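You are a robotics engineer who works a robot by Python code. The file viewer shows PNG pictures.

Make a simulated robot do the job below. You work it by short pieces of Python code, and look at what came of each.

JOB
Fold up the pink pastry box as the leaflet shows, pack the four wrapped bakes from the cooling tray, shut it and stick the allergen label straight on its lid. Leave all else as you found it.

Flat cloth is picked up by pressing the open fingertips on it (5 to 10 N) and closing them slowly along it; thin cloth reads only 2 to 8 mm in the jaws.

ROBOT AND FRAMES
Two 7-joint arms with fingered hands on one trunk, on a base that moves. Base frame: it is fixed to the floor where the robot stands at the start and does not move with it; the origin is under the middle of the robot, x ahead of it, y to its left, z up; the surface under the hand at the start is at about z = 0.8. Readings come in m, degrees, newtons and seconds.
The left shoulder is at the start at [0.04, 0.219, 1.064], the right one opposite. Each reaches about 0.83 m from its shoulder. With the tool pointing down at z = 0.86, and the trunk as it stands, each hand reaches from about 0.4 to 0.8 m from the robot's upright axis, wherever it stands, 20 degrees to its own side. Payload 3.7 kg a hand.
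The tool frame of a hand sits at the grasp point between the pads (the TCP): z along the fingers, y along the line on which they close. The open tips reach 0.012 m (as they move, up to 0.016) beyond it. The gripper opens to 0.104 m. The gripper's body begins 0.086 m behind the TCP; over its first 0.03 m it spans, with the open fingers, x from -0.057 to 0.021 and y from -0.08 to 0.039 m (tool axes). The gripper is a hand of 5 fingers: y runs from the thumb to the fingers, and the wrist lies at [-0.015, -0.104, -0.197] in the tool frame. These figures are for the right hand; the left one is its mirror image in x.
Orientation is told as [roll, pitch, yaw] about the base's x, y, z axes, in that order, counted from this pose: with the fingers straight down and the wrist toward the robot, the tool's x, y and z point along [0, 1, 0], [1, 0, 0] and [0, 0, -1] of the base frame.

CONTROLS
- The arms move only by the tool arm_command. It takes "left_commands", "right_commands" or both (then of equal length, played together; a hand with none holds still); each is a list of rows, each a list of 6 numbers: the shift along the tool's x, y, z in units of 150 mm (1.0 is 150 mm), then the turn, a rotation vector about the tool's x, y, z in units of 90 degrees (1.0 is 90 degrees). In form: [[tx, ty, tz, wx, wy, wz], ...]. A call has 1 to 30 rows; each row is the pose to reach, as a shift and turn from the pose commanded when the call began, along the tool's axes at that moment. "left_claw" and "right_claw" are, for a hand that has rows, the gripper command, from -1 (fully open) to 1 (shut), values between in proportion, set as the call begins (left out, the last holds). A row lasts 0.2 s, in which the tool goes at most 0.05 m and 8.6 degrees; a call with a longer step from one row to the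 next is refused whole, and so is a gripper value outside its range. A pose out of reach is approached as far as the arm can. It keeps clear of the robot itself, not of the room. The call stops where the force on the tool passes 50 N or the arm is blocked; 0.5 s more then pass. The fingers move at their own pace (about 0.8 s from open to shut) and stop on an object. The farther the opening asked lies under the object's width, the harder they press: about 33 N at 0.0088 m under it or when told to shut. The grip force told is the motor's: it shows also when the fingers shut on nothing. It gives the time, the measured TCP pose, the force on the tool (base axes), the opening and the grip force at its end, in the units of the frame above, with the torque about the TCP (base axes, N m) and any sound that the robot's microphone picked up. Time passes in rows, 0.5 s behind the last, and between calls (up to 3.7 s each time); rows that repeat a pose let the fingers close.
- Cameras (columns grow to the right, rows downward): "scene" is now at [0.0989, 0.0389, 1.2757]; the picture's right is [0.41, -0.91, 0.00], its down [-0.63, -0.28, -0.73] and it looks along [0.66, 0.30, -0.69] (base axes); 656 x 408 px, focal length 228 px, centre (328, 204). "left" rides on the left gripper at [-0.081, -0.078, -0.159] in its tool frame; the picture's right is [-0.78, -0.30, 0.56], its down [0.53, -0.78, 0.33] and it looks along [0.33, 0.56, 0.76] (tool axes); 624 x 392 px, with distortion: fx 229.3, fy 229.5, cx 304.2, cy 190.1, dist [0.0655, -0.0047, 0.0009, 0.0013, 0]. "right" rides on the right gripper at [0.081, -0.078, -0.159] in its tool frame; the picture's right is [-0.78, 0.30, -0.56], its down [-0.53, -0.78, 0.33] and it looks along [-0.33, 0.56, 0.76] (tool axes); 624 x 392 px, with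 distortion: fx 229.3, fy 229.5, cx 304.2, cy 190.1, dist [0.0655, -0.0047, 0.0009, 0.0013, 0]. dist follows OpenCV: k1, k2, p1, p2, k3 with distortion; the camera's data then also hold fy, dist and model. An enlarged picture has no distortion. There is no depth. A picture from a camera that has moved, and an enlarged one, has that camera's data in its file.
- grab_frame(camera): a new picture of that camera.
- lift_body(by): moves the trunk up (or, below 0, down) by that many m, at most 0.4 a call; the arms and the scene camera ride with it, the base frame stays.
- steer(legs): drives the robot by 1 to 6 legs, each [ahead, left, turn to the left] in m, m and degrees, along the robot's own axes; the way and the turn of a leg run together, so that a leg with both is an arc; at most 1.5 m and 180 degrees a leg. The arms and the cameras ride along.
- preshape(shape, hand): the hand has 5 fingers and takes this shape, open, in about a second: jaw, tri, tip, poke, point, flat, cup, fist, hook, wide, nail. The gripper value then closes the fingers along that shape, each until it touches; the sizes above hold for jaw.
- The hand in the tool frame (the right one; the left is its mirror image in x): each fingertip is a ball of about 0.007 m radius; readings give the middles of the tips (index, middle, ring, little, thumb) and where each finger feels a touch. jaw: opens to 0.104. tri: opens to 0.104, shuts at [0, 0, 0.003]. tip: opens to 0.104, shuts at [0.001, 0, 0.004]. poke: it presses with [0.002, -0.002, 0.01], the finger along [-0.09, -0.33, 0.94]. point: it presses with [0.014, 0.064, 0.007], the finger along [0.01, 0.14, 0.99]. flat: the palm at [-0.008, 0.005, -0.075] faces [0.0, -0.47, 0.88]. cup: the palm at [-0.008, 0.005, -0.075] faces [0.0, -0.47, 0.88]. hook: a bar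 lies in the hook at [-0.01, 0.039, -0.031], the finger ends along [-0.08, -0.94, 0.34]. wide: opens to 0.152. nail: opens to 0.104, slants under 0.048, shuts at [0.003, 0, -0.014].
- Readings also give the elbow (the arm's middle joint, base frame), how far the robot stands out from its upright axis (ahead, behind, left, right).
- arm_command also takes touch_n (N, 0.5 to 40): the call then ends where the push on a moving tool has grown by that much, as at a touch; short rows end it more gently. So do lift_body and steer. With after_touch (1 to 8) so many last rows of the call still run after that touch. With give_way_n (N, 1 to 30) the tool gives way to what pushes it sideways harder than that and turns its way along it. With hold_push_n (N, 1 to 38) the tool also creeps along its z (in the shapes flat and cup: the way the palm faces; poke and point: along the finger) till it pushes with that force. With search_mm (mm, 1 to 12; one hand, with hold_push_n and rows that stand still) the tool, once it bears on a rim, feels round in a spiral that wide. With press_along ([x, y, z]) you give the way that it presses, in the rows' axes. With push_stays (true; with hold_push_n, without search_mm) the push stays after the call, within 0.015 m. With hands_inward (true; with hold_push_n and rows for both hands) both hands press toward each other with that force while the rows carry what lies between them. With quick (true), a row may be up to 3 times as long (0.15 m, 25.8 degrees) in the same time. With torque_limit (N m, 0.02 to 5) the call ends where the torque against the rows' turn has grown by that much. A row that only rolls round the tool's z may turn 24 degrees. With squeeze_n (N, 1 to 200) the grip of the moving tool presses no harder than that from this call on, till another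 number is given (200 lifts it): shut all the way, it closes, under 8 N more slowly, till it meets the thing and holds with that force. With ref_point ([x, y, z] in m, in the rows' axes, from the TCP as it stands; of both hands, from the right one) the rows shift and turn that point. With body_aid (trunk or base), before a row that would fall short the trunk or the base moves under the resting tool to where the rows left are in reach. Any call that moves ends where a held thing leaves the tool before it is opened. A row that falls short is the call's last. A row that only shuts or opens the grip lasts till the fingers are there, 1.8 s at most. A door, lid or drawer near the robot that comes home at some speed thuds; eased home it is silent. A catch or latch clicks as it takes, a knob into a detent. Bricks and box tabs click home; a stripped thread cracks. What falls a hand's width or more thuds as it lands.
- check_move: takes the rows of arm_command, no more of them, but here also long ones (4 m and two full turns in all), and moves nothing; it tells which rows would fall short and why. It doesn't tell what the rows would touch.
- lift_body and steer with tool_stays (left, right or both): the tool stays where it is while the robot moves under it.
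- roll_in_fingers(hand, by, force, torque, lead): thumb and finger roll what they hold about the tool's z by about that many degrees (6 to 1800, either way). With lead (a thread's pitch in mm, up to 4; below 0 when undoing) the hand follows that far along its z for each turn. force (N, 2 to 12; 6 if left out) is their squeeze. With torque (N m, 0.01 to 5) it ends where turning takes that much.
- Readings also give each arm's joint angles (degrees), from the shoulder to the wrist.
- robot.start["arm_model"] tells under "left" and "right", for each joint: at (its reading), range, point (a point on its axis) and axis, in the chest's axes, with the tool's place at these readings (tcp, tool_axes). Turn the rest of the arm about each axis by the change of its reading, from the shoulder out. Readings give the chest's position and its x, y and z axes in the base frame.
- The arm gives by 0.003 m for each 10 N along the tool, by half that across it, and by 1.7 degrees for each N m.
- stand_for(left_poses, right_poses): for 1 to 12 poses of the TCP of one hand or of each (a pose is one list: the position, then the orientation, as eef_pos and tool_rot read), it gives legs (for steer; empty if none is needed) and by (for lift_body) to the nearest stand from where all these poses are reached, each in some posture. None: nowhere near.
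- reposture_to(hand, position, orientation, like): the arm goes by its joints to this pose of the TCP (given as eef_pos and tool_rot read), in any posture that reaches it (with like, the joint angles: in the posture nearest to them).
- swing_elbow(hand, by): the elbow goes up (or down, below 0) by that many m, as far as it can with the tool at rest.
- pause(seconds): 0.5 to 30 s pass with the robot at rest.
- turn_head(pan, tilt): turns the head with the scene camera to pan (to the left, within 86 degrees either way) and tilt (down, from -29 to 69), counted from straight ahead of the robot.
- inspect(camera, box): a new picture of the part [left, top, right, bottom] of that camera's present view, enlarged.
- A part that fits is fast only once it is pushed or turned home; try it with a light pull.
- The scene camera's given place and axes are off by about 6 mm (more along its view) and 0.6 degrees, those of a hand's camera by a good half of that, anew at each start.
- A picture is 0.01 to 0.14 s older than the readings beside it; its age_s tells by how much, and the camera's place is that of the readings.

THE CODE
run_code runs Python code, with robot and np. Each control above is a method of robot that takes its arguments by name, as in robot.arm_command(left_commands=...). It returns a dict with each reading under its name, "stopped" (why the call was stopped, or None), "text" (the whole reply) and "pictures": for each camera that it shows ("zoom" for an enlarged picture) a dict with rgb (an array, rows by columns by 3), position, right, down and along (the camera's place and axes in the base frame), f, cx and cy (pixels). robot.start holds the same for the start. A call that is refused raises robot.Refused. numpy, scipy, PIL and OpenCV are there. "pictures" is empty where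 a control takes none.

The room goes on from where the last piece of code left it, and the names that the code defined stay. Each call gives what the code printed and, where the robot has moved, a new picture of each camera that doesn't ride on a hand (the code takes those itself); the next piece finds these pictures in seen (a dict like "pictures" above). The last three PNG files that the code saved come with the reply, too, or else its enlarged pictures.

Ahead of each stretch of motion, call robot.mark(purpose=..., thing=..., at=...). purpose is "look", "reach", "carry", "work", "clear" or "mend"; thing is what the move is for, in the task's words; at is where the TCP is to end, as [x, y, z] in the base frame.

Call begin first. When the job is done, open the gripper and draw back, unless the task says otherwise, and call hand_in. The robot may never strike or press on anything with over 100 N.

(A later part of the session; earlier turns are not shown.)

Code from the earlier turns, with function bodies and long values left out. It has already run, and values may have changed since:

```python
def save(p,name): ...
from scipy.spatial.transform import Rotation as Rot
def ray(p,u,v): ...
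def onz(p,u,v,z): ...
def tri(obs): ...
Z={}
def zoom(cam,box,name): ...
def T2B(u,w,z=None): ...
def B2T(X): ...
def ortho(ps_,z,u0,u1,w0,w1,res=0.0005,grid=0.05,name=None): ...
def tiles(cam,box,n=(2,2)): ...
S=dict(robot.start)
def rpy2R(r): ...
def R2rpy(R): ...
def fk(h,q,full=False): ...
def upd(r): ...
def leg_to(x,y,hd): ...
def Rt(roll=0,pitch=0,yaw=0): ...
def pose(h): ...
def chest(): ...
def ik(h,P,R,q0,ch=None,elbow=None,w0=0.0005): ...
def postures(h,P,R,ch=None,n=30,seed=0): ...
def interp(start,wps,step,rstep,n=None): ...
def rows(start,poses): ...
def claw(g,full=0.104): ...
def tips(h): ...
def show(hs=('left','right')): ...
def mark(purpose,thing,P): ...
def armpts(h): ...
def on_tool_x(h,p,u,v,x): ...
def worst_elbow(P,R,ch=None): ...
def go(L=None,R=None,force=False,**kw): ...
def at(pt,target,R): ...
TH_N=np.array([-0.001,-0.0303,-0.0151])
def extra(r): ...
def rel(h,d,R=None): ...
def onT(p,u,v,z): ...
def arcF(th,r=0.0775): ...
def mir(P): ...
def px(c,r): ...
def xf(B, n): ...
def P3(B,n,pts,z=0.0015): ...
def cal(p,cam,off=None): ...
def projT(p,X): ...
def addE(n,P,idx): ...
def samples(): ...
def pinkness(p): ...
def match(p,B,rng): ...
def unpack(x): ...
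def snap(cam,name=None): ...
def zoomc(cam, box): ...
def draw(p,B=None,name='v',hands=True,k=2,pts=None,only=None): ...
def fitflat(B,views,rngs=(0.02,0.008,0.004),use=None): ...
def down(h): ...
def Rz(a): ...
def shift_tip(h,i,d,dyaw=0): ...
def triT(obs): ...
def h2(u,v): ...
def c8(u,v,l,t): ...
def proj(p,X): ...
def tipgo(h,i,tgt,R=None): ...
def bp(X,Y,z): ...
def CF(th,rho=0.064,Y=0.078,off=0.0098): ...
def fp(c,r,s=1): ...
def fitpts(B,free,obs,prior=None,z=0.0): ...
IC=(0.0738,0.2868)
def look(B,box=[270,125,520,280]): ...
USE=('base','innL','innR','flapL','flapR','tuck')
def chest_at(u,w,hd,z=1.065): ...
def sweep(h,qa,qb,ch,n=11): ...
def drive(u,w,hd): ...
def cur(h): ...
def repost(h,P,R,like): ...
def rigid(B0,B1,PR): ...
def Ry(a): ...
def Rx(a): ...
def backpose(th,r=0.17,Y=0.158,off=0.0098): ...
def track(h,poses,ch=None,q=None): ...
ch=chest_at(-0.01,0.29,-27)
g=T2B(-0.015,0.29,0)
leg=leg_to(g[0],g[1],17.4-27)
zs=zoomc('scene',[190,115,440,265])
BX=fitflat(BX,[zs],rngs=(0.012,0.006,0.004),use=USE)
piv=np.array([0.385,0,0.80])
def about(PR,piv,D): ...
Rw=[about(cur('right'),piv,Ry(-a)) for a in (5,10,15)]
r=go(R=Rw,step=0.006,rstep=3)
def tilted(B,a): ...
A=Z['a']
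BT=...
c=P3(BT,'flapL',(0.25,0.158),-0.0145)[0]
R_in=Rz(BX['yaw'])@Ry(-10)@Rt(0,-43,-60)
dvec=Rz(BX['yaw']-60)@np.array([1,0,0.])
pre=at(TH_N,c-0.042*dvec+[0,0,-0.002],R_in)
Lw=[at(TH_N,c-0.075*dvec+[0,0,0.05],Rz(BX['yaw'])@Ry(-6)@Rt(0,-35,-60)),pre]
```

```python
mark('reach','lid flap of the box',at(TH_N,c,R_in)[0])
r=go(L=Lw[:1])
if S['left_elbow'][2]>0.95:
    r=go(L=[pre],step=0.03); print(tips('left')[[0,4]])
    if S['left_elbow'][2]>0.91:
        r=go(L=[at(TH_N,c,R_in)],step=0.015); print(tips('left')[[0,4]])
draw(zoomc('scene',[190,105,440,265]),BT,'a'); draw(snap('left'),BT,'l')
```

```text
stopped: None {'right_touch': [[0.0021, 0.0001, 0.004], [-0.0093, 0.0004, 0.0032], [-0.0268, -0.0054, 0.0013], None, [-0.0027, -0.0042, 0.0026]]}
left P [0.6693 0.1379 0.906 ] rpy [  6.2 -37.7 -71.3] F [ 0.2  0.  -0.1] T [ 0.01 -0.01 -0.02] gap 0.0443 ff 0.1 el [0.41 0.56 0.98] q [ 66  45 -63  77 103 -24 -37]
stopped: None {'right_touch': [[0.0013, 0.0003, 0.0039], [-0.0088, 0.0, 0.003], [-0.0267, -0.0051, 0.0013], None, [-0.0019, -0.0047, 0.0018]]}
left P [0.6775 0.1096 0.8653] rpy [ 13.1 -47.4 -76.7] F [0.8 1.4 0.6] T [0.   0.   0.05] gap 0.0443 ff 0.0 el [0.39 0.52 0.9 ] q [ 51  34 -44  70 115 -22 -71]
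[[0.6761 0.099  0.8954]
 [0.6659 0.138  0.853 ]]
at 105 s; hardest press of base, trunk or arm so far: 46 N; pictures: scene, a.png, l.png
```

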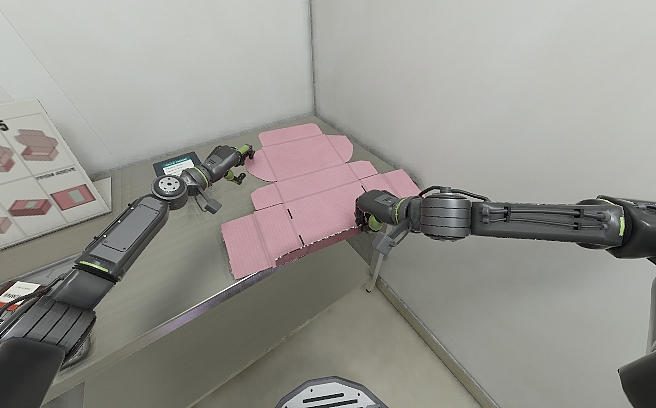

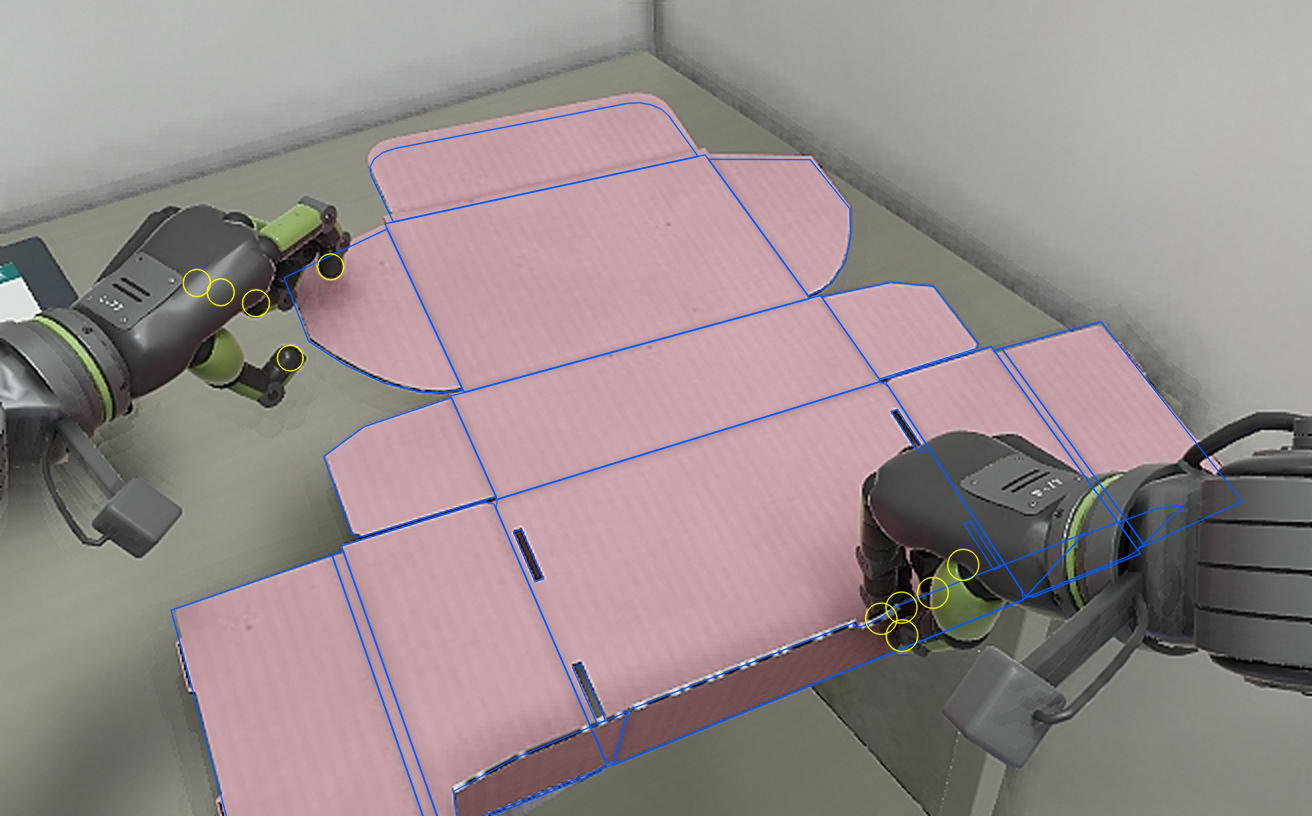

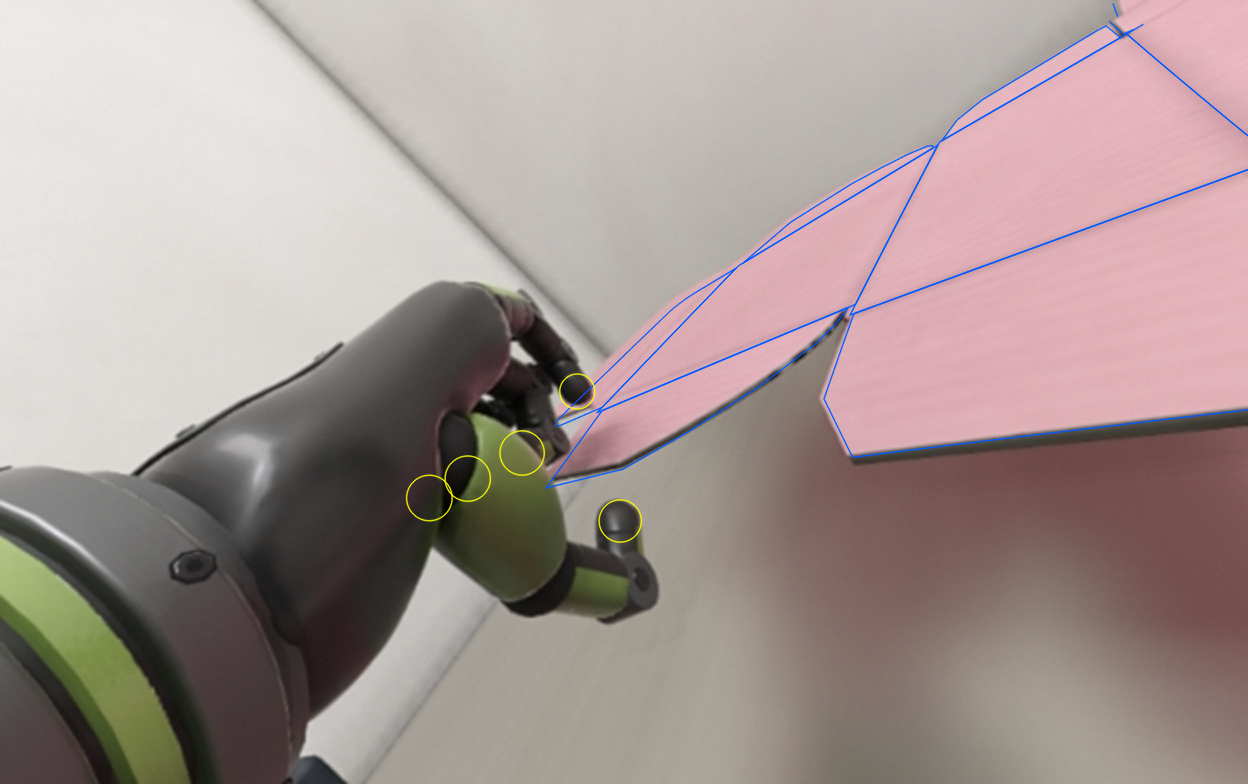

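```python
def track(h,wps,ch=None,q=None,start=None,every=3,elbow=None):
    q=np.array(S[h+'_joint angles']) if q is None else q; sx=1 if h=='right' else -1
    st=start or cur(h); n=interp(st,wps,0.015,4); poses=interp(st,wps,0.015,4,n)
    for i,(P,R) in enumerate(poses):
        q,e,a,el=ik(h,P,R,q,ch,elbow=elbow,w0=0.002)
        if i%every==0 or i==n-1: print(np.round(q).astype(int),'err %.3f %.1f'%(e,a),'el',np.round(el,2),'wr',np.round(P+R@[-0.015*sx,-0.104,-0.197],3),'cam',np.round(P+R@[0.081*sx,-0.078,-0.159],3))
    return q
def backpose(th,r=0.175,Y=0.158,off=0.0098):
    t=np.radians(th); c=bp(0.0795+r*np.cos(t)+off*np.sin(t),Y,0.8015+r*np.sin(t)-off*np.cos(t))
    roll=np.interp(th,[20,45,123],[12,34,100]); yw=np.interp(th,[20,80],[-60,-88])
    return at(TH_N,c,Rz(BX['yaw'])@Ry(-roll)@Rt(0,-43,yw))
W=[at(TH_N,c,R_in)]+[backpose(t) for t in (22,30,45,60,75,90,105,123)]
track('left',W); go(L=W,check=True)
ps_=snap('scene'); print([onT(ps_,*uv,0.812) for uv in [(92,250),(88,360)]])
```

```text
[ 52  32 -44  66 115 -23 -72] err 0.000 0.0 el [0.39 0.5  0.91] wr [0.605 0.298 0.921] cam [0.536 0.219 0.901]
[ 54  25 -40  58 116 -26 -82] err 0.000 0.0 el [0.39 0.46 0.9 ] wr [0.616 0.273 0.921] cam [0.548 0.196 0.897]
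[ 52  27 -38  65 116 -29 -90] err 0.000 0.0 el [0.39 0.48 0.9 ] wr [0.606 0.281 0.942] cam [0.536 0.21  0.905]
[ 51  30 -36  72 116 -32 -96] err 0.000 0.0 el [0.39 0.49 0.9 ] wr [0.592 0.287 0.965] cam [0.525 0.223 0.913]
[  50   33  -37   81  113  -33 -100] err 0.000 0.0 el [0.39 0.51 0.9 ] wr [0.57  0.293 0.986] cam [0.51  0.236 0.92 ]
[  50   37  -38   90  110  -33 -102] err 0.000 0.0 el [0.39 0.53 0.91] wr [0.543 0.298 1.004] cam [0.492 0.248 0.925]
[  48   41  -40  100  104  -31 -104] err 0.000 0.0 el [0.38 0.55 0.91] wr [0.504 0.304 1.012] cam [0.468 0.258 0.923]
[  44   44  -42  111   95  -25 -105] err 0.000 0.0 el [0.37 0.57 0.91] wr [0.458 0.31  1.004] cam [0.44  0.263 0.909]
[  38   46  -43  120   83  -18 -108] err 0.000 0.0 el [0.35 0.59 0.9 ] wr [0.414 0.315 0.98 ] cam [0.415 0.267 0.886]
[  31   47  -45  126   71  -13 -113] err 0.000 0.0 el [0.33 0.6  0.88] wr [0.374 0.321 0.949] cam [0.394 0.269 0.858]
14 every row is in reach
left fingertips at the last pose, as now bent (base frame): [[0.343, 0.206, 0.95], [0.332, 0.252, 0.958], [0.323, 0.259, 0.973], [0.317, 0.263, 0.984], [0.374, 0.256, 0.956]]
[array([0.6452, 0.5243, 0.812 ]), array([0.3773, 0.5197, 0.812 ])]
at 105 s; hardest press of base, trunk or arm so far: 46 N; pictures: scene
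```

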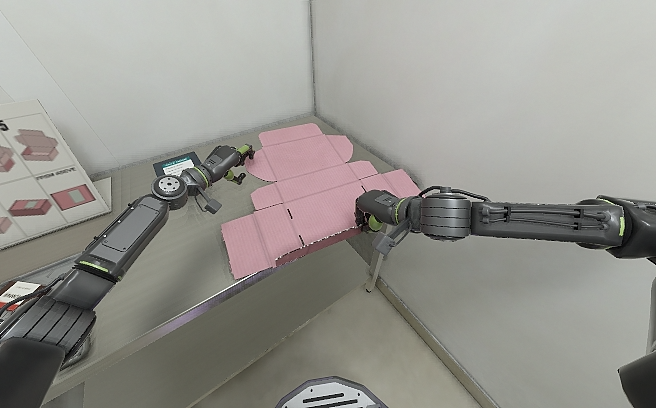

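```python
mark('reach','lid flap of the box',at(TH_N,c,R_in)[0])
r=upd(robot.swing_elbow(hand='left',by=0.04)); show(['left'])
c2=c+[0,0,0.002]
r=go(L=[at(TH_N,c2-0.012*dvec,R_in),at(TH_N,c2,R_in),at(TH_N,c2+[0,0,0.003],R_in)],step=0.012); print(tips('left')[[0,4]])
draw(snap('left'),BT,'l')
```

```text
left P [0.6774 0.1099 0.8648] rpy [ 13.1 -47.3 -76.8] F [-0.4 -0.3 -0.8] T [-0.03  0.03  0.01] gap 0.0443 ff 0.1 el [0.4  0.53 0.94] q [ 59  39 -62  70 144 -15 -89]
stopped: None {'left_touch': [None, None, None, None, [-0.0001, -0.0396, -0.0378]], 'right_touch': [[0.0016, -0.0005, 0.0043], [-0.0081, 0.001, 0.0037], [-0.0266, -0.0056, 0.0006], None, [-0.0027, -0.004, 0.0022]]}
left P [0.6956 0.0683 0.8756] rpy [ 13.2 -47.3 -76.9] F [-0.1  1.   0.2] T [ 0.    0.   -0.01] gap 0.0443 ff 0.0 el [0.41 0.48 0.95] q [ 62  30 -60  59 137 -18 -85]
[[0.6941 0.0576 0.9056]
 [0.684  0.0967 0.8634]]
at 107 s; hardest press of base, trunk or arm so far: 46 N; pictures: scene, l.png
```

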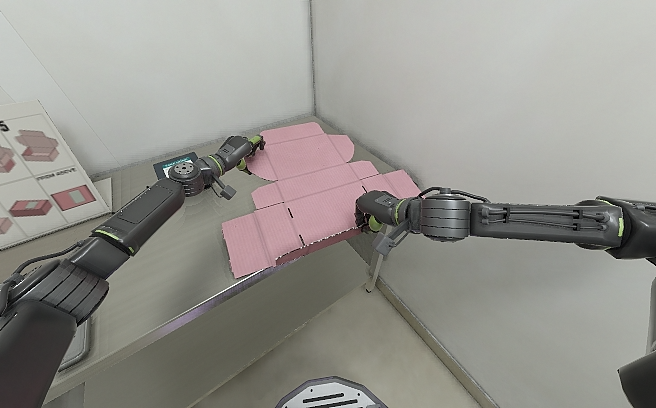

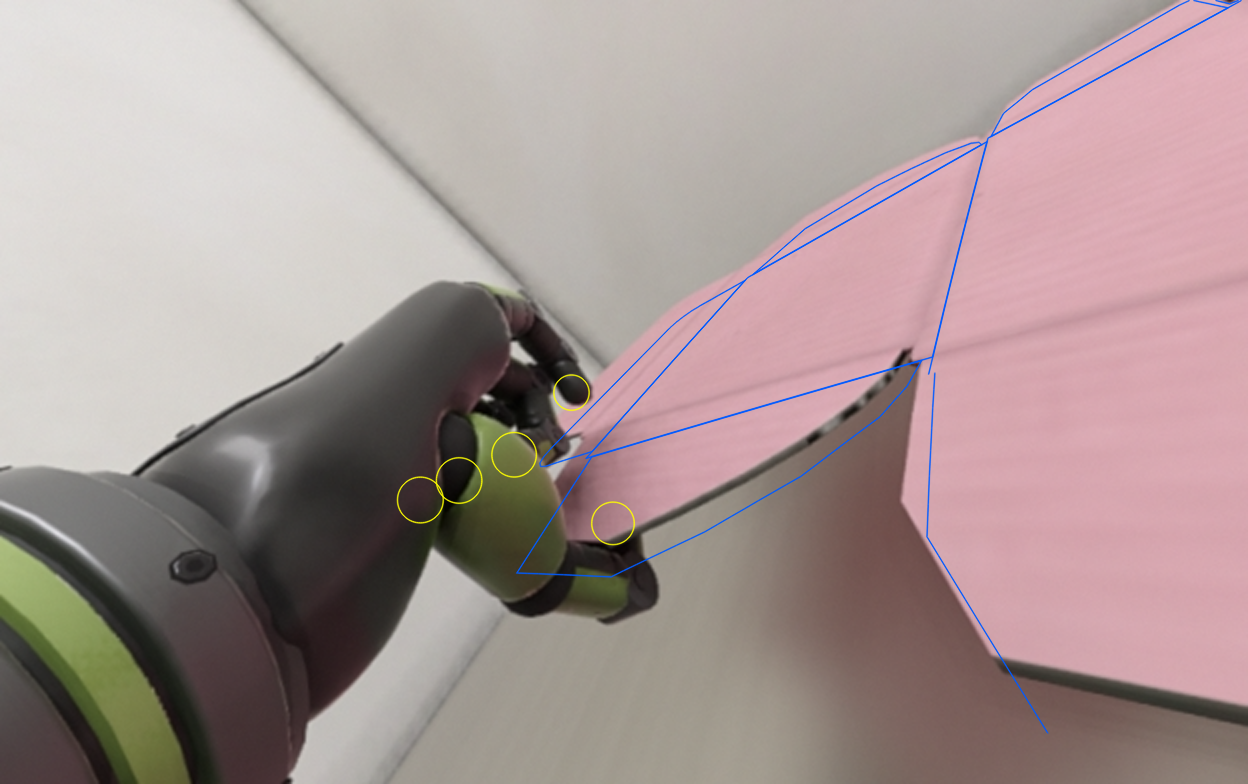

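```python
Rq=Rt(0,2.5,BX['yaw']+3)
g=bp(-0.04,-0.02,0.815)
mark('work','pink pastry box',g)
r=go(R=[(g+[-0.006,0,0.037],Rt(0,-5,-3))],L=rel('left',-0.002*dvec),rg=0.104,step=0.01,rstep=3)
r=go(R=[(g+[0,0,0.002],Rq)],step=0.008,rstep=2,hold=1)
r=go(R=rel('right',[0,0,-0.003]),hold=4,hold_push_n=22,press_along=down('right'),push_stays=True); show(['left']); print(tips('right'),tips('left')[4])
zs=zoomc('scene',[190,105,440,265]); BX=fitflat(BX,[zs],rngs=(0.012,0.006,0.004),use=('base','innL','innR')); draw(zs,dict(BX,back=24),'a'); draw(snap('left'),dict(BX,back=24),'l')
```

```text
stopped: None {'left_touch': [None, None, None, None, [-0.0018, -0.0247, -0.019]], 'right_touch': [None, None, None, None, [0.0023, -0.0418, -0.0217]]}
left P [0.6938 0.0703 0.8725] rpy [ 13.1 -47.4 -76.8] F [ 0.6  0.2 -0.2] T [-0.01  0.01 -0.02] gap 0.0443 ff 0.0 el [0.41 0.48 0.94] q [ 61  31 -60  60 137 -18 -85]
right P [ 0.3716 -0.0375  0.853 ] rpy [-0.  -5.  -3.1] F [-0.4 -0.6  1.6] T [0.05 0.04 0.01] gap 0.0994 ff 0.1 el [ 0.02 -0.23  1.07] q [ 90  48 -96 118  53 -58  57]
stopped: None {'left_touch': [None, None, None, None, [-0.0026, -0.0264, -0.0186]], 'right_touch': [None, [-0.0086, 0.0607, 0.0121], None, None, [0.0035, -0.0249, -0.0583]]}
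right P [ 0.3783 -0.0407  0.8192] rpy [-0.2  1.7 -4.8] F [-2.2  1.   6.5] T [-0.08 -0.42  0.04] gap 0.098 ff 0.0 el [ 0.04 -0.22  1.06] q [ 88  44 -97 111  57 -60  55]
stopped: None {'left_mean force': [0.67, -0.01, -2.33], 'left_touch': [None, None, None, None, [-0.0028, -0.025, -0.0188]], 'right_mean force': [-4.83, -1.91, 18.34], 'right_still pressing with': 22, 'right_touch': [None, [-0.0087, 0.0594, 0.0107], None, None, [0.0086, -0.02, -0.065]]}
right P [ 0.3823 -0.0404  0.813 ] rpy [-0.3 -0.2 -4.9] F [-6.  -1.4 21.1] T [-0.31 -1.14 -0.12] gap 0.0966 ff 0.0 el [ 0.04 -0.22  1.05] q [ 87  44 -97 111  54 -58  56]
left P [0.6919 0.0707 0.8754] rpy [ 13.2 -47.5 -76.9] F [ 0.6 -0.1 -1.8] T [-0.09 -0.03 -0.02] gap 0.0441 ff 0.1 el [0.41 0.48 0.94] q [ 61  31 -59  59 137 -18 -86]
[[ 0.4419 -0.0391  0.8097]
 [ 0.4389 -0.0563  0.8112]
 [ 0.4388 -0.0724  0.8137]
 [ 0.435  -0.0881  0.8333]
 [ 0.3182 -0.0357  0.8141]] [0.6804 0.0991 0.8631]
fit {'u': 0.4294, 'w': -0.0295, 'yaw': -8.4019} 16 0.12024272122735874
at 113 s; hardest press of base, trunk or arm so far: 46 N; pictures: scene, a.png, l.png
```

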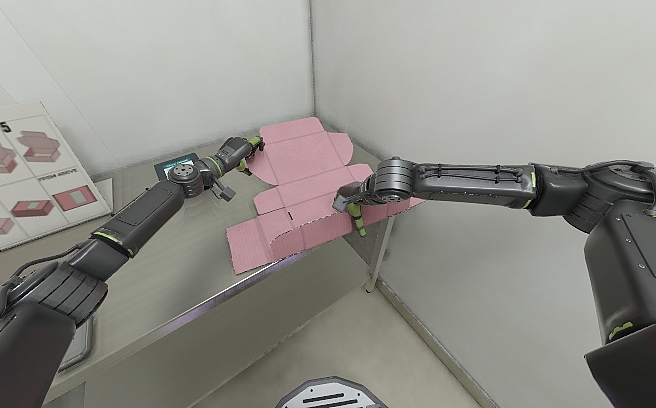

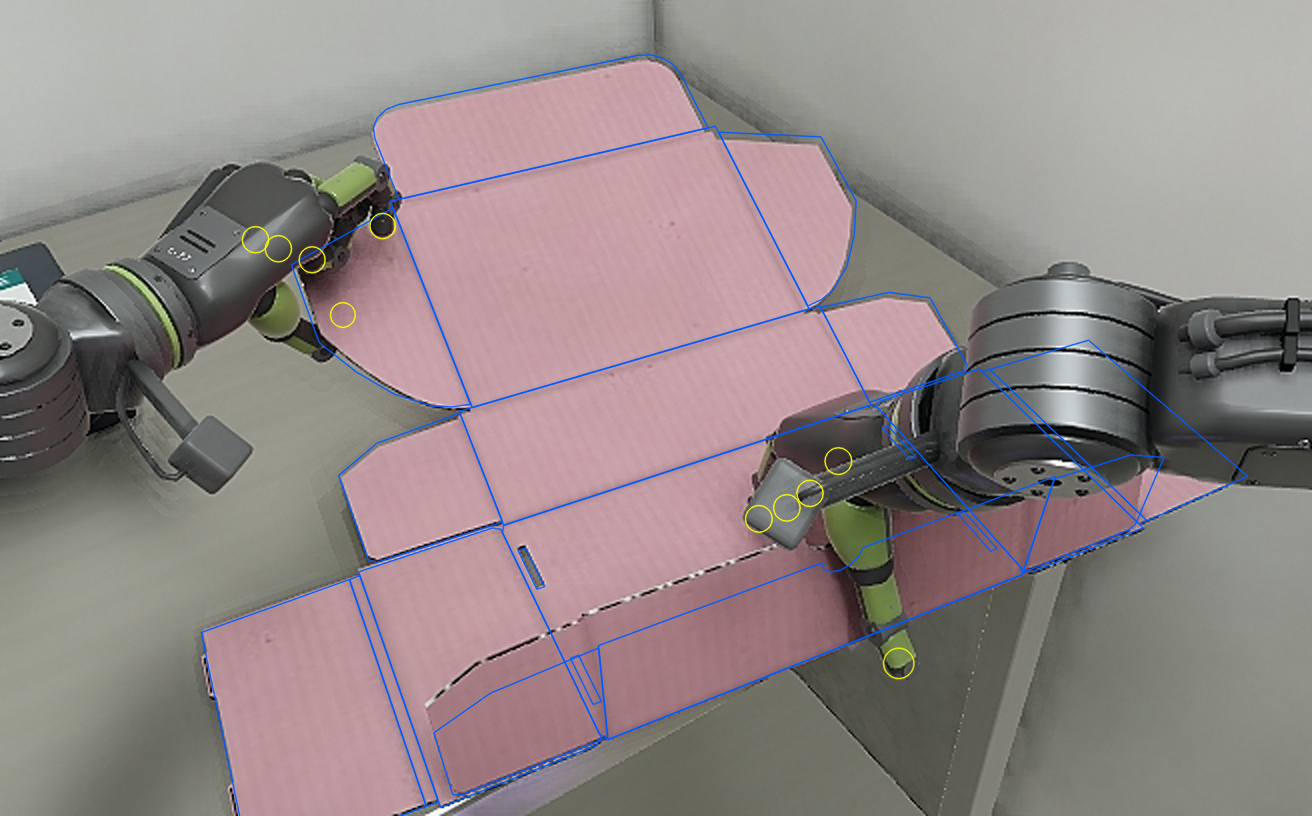

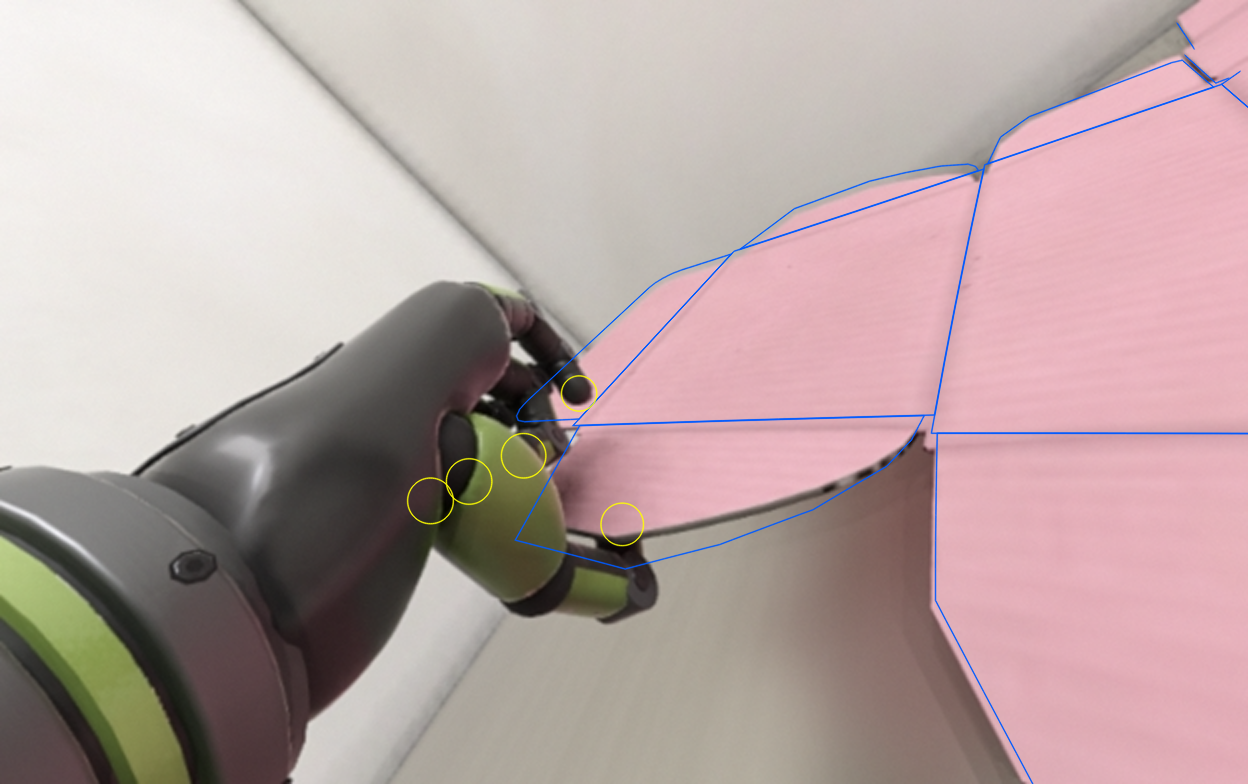

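```python
A=Z['a']; Lc=Z['l']
B1=fitpts(dict(BX,back=22),['back','lid','flapL'],[(A,'flapL',fp(996,296),(302,266)),(A,'flapL',fp(996,392),(328,338)),(A,'flapR',fp(996,296,-1),(818,144)),(A,'lid',(0.3096,-0.113),(714,133)),(A,'lid',(0.156,0.113),(471,410)),(Lc,'flapL',fp(996,392),(627,537)),(Lc,'earBL',fp(977,516),(932,607))])
def backpose(th,r=0.17,Y=0.158,off=0.004):
    t=np.radians(th); c=bp(0.0795+r*np.cos(t)+off*np.sin(t),Y,0.8015+r*np.sin(t)-off*np.cos(t))
    roll=np.interp(th,[22,45,123],[12,36,104]); yw=np.interp(th,[22,80],[-60,-88])
    return at(TH_N,c,Rz(BX['yaw'])@Ry(-roll)@Rt(0,-43,yw))
def tobox(X): R_,t=xf(dict(u=BX['u'],w=BX['w'],yaw=BX['yaw']),'base'); return (np.array(X)-t)@R_
print(tobox(tips('left')[4]),tobox(backpose(23)[0]+backpose(23)[1]@TH_N))
Lw=[backpose(t) for t in (28,36,45,54,62,70)]
mark('work','back wall of the box',Lw[-1][0])
r=go(L=Lw,step=0.018,rstep=6,hold=2); show(['right'])
zs=zoomc('scene',[190,60,440,265]); draw(zs,dict(BX,back=68),'a'); draw(snap('left'),dict(BX,back=68),'l')
```

```text
{'back': 22.4, 'lid': -1.0, 'flapL': 12.6} [5.  3.8 0.  0.8 0.5 8.1 2.9]
[0.2295 0.1638 0.0616] [0.2375 0.158  0.0627]
stopped: None {'left_mean force': [0.81, 1.91, -1.49], 'left_touch': [None, None, None, None, [-0.0014, -0.0238, -0.0181]], 'right_mean force': [-3.48, -2.28, 20.91], 'right_still pressing with': 22, 'right_touch': [None, [-0.0097, 0.0641, 0.0111], None, None, [0.0082, -0.0199, -0.0655]]}
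left P [0.5843 0.0752 0.9684] rpy [  69.   -26.1 -134.8] F [ 2.7  2.2 -1.9] T [-0.01  0.   -0.03] gap 0.0441 ff 0.0 el [0.4  0.53 0.93] q [  56   39  -49   87  124  -28 -115]
right P [ 0.3815 -0.0414  0.8126] rpy [-0.3 -0.8 -5.1] F [-3.7 -0.3 21.9] T [-0.29 -1.29 -0.1 ] gap 0.0997 ff 0.0 el [ 0.04 -0.22  1.05] q [ 87  44 -97 111  53 -58  57]
at 115 s; hardest press of base, trunk or arm so far: 46 N; pictures: scene, a.png, l.png
```

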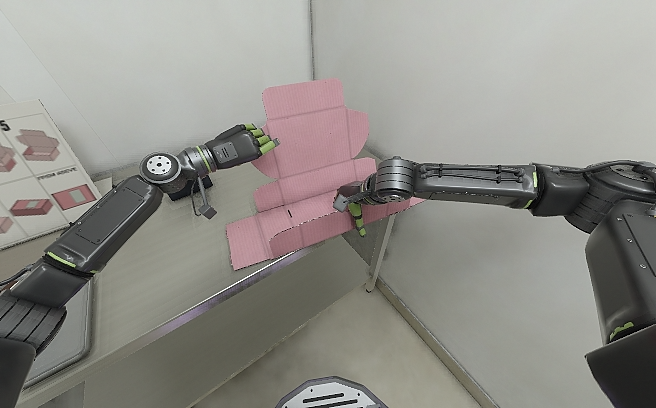

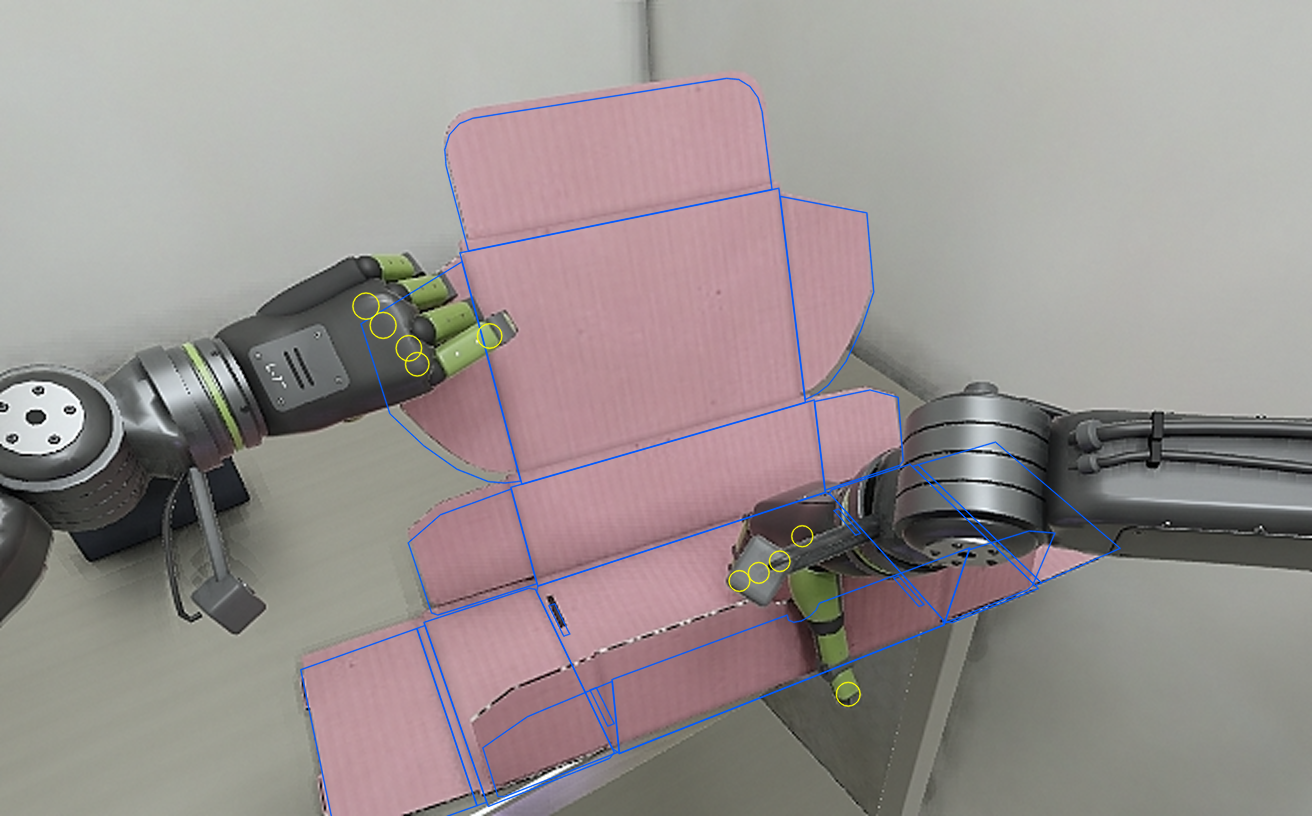

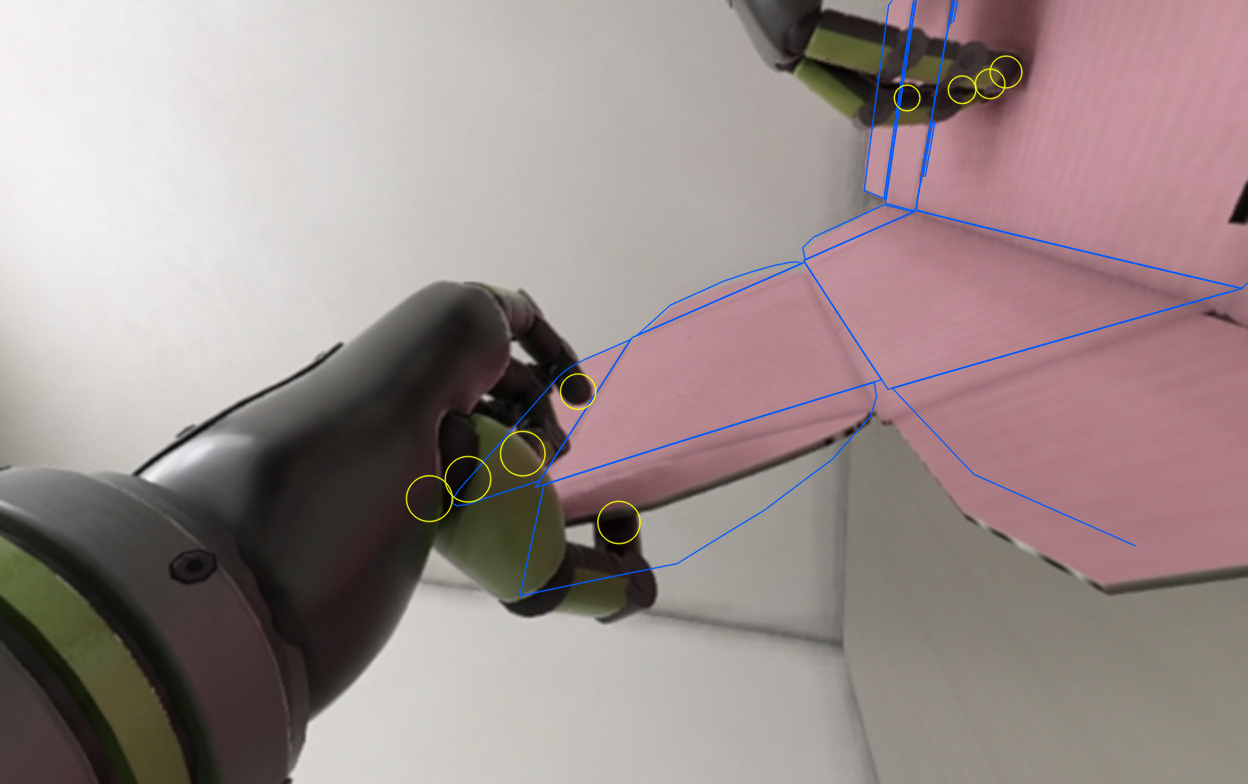

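```python
A=Z['a']; Lc=Z['l']
obs=[(A,'flapR',fp(996,296,-1),(866,212)),(A,'lid',(0.3096,-0.113),(778,187)),(A,'lid',(0.3096,0.113),(460,241)),(A,'lid',(0.156,0.113),(515,472)),(A,'earBL',fp(977,516),(438,504)),(A,'innL',IC,(303,656)),(A,'base',(0.0795,0.121),(535,576)),(A,'flapL',fp(996,392),(400,403)),
(Lc,'earBL',fp(977,516),(966,514)),(Lc,'earBL',fp(1020,537),(1108,588)),(Lc,'lid',(0.156,0.113),(876,413)),(Lc,'base',(0.0795,0.121),(1207,313)),(Lc,'lid',(0.156,-0.113),(809,271)),(Lc,'flapL',fp(996,392),(640,510)),(A,'front',(-0.0795,-0.121),(945,621)),(A,'earFL',fp(1020,1006),(472,721))]
B1=fitpts(dict(BX,back=64,flapL=20,front=98),['u','w','yaw','back','lid','flapL','front','roll'],obs)
draw(A,B1,'a'); draw(Lc,B1,'l')
```

```text
{'u': 0.4347, 'w': -0.031, 'yaw': -9.2, 'back': 63.3, 'lid': 4.3, 'flapL': 22.5, 'front': 96.9, 'roll': 0.4} [0.9 0.5 2.  2.4 0.9 1.3 0.9 2.3 1.1 1.4 3.2 5.  1.2 4.3 2.4 0.5]
at 115 s; hardest press of base, trunk or arm so far: 46 N; pictures: a.png, l.png
```

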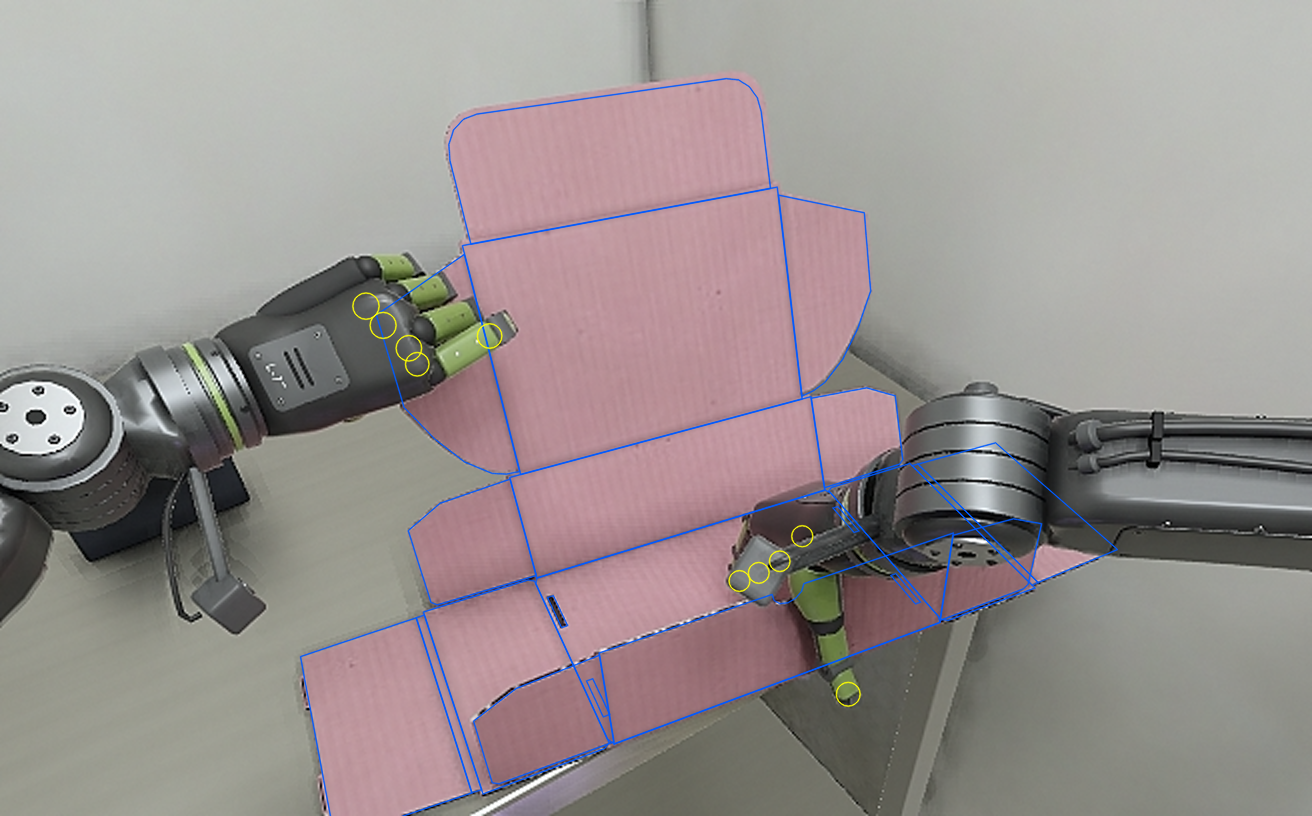

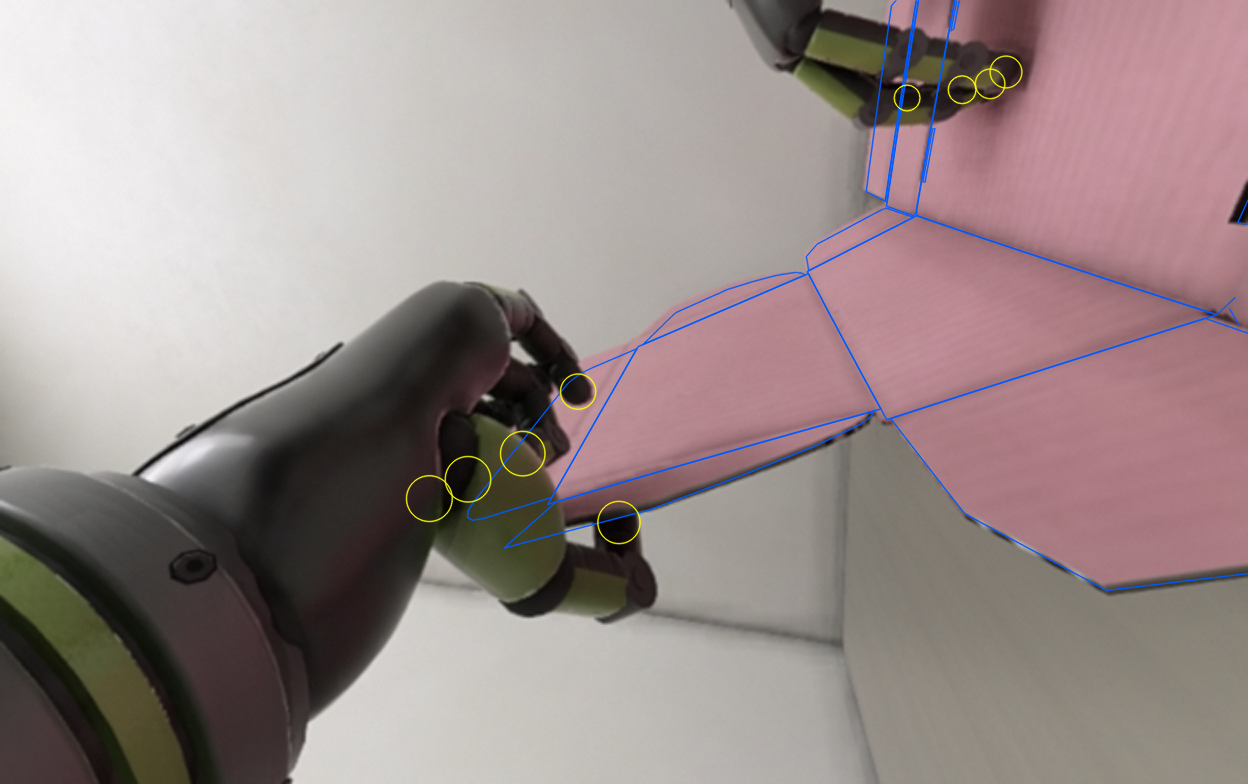

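```python
BX.update(u=B1['u'],w=B1['w'],yaw=B1['yaw']); print(tobox(tips('left')[4]))
def bk(th): return backpose(th,0.188,0.151,-0.002)
Lw=[bk(t) for t in (67,76,86,96,105)]
mark('work','back wall of the box',bk(125)[0])
r=go(L=Lw,step=0.016,rstep=6,hold=1); show(['right'])
zs=zoomc('scene',[190,60,440,265]); draw(zs,dict(BX,back=102,lid=4,flapL=20,front=97),'a'); draw(snap('left'),dict(BX,back=102,lid=4,flapL=20,front=97),'l')
```

```text
[0.1358 0.1599 0.1582]
stopped: None {'left_touch': [None, None, None, None, [-0.0032, -0.0235, -0.0175]], 'right_still pressing with': 22, 'right_touch': [None, [-0.0085, 0.0632, 0.0108], None, None, [0.0089, -0.0194, -0.0659]]}
left P [0.4725 0.0851 0.9847] rpy [  90.4   -2.5 -142. ] F [1.  1.4 0.5] T [ 0.02  0.02 -0.04] gap 0.0441 ff 0.1 el [0.38 0.59 0.95] q [  56   50  -61  115  103   -9 -119]
right P [ 0.3819 -0.0407  0.8125] rpy [-0.3 -0.9 -5. ] F [-2.4 -2.5 21.2] T [-0.28 -1.34 -0.08] gap 0.0977 ff 0.2 el [ 0.04 -0.22  1.05] q [ 87  44 -97 111  53 -58  57]
at 119 s; hardest press of base, trunk or arm so far: 46 N; pictures: scene, a.png, l.png
```

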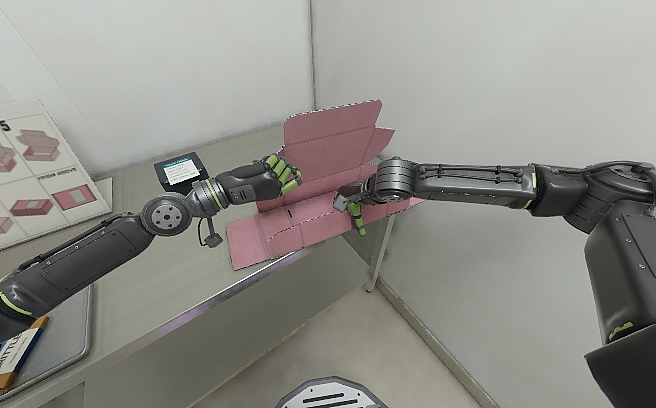

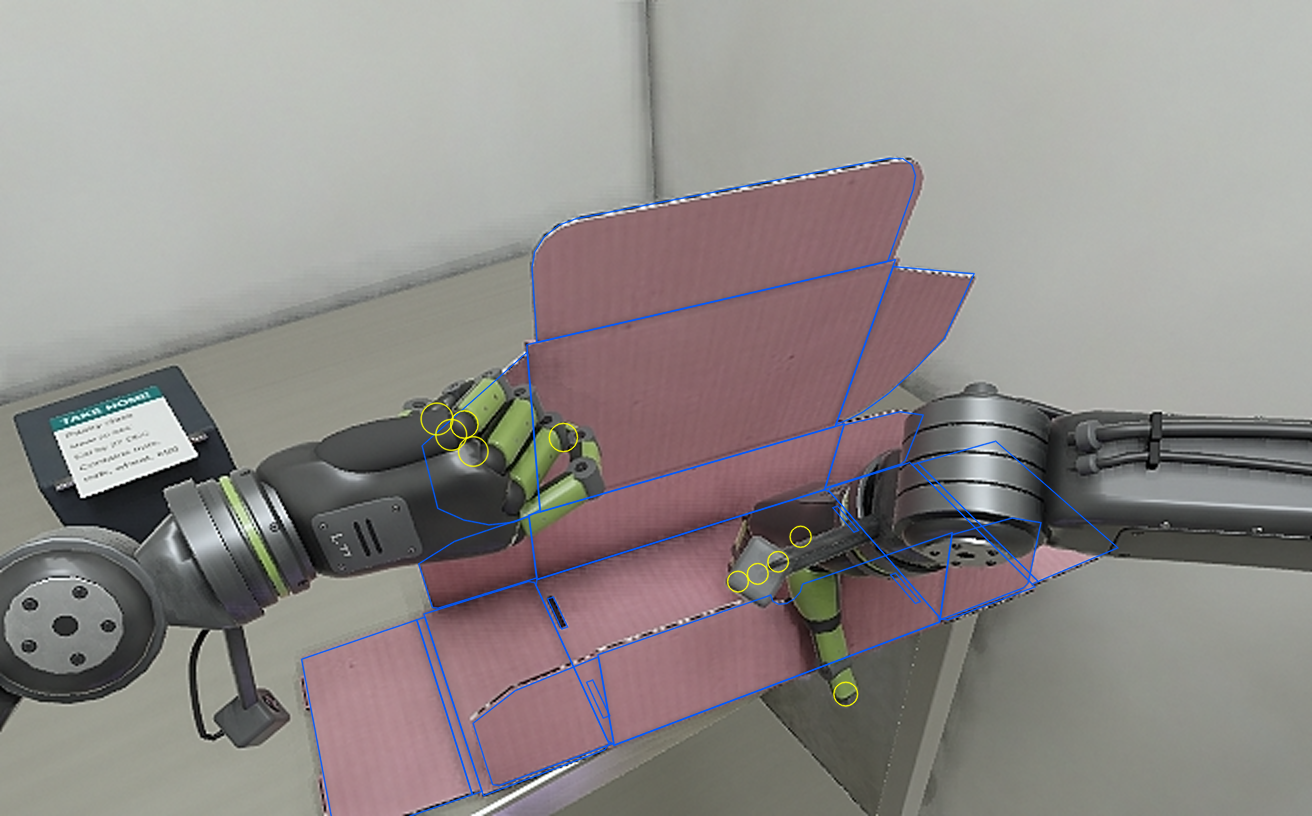

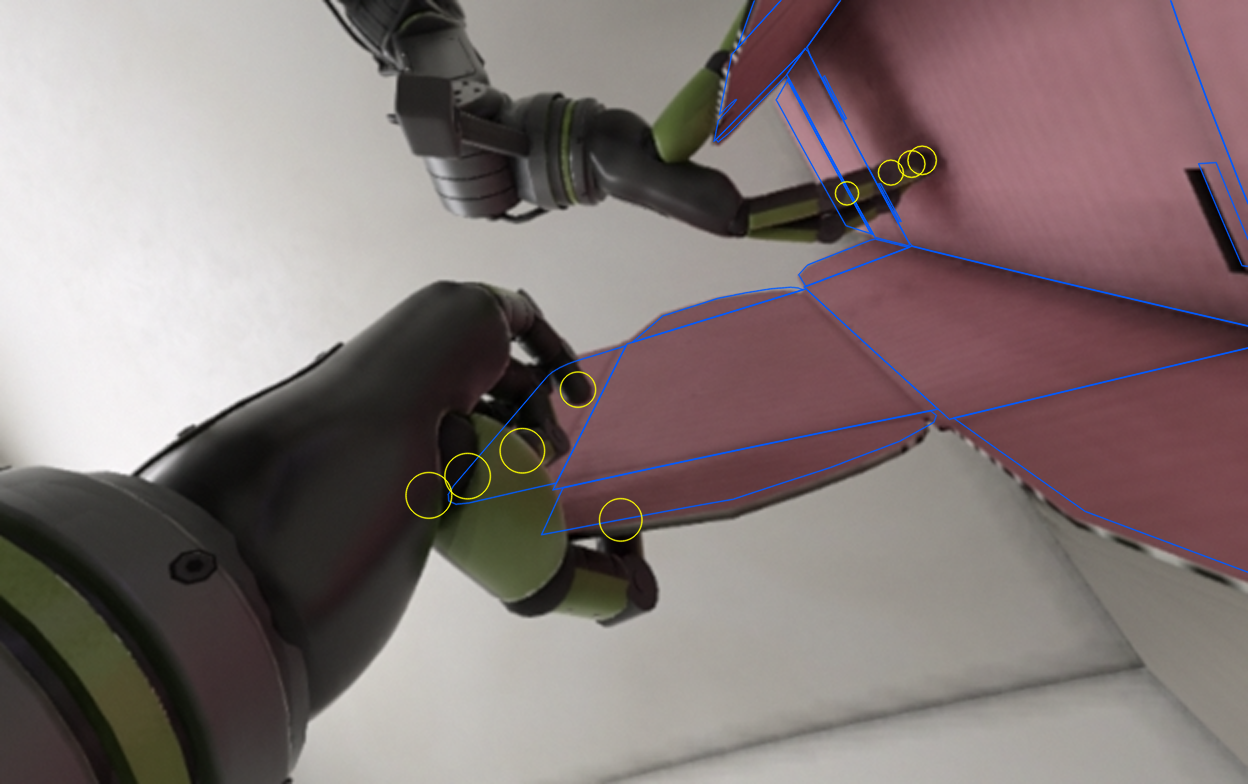

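```python
Lw=[bk(t) for t in (112,119,125)]
r=go(L=Lw,step=0.014,rstep=5,hold=1); show(['right'])
draw(zoomc('scene',[190,60,440,265]),dict(BX,back=122,lid=4,flapL=16,front=97),'b')
Lw=[bk(t) for t in (115,105,95,85,79)]
mark('clear','back wall of the box',Lw[-1][0])
r=go(L=Lw,step=0.03,rstep=7.5)
draw(zoomc('scene',[190,50,440,265]),dict(BX,back=84,lid=0,flapL=8,front=97),'a'); draw(snap('left'),dict(BX,back=84,lid=0,flapL=8,front=97),'l')
```

```text
stopped: None {'left_touch': [None, None, None, None, [-0.0041, -0.025, -0.018]], 'right_still pressing with': 22, 'right_touch': [None, [-0.0079, 0.0618, 0.0104], None, None, [0.008, -0.0205, -0.0665]]}
left P [0.4135 0.0927 0.9544] rpy [ 101.5    7.9 -142.1] F [ 2.5  2.  -1. ] T [-0.04  0.   -0.08] gap 0.0443 ff 0.0 el [0.36 0.6  0.91] q [  40   50  -57  124   72   -5 -114]
right P [ 0.3829 -0.0417  0.8127] rpy [-0.5 -0.9 -4.9] F [-0.4 -1.7 21.9] T [-0.31 -1.36 -0.06] gap 0.0993 ff 0.1 el [ 0.04 -0.22  1.05] q [ 86  44 -97 111  53 -58  57]
stopped: None {'left_touch': [None, None, None, None, [0.0047, -0.0361, -0.0479]], 'right_still pressing with': 22, 'right_touch': [None, [-0.0092, 0.0618, 0.0122], None, None, [0.009, -0.0209, -0.0658]]}
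left P [0.5585 0.0698 0.9917] rpy [  73.   -17.9 -138.7] F [1.2 3.4 1.2] T [ 0.06  0.   -0.09] gap 0.0442 ff 0.0 el [0.4  0.54 0.95] q [  59   41  -52   93  117  -28 -112]
at 123 s; hardest press of base, trunk or arm so far: 46 N; pictures: scene, b.png, a.png, l.png
```

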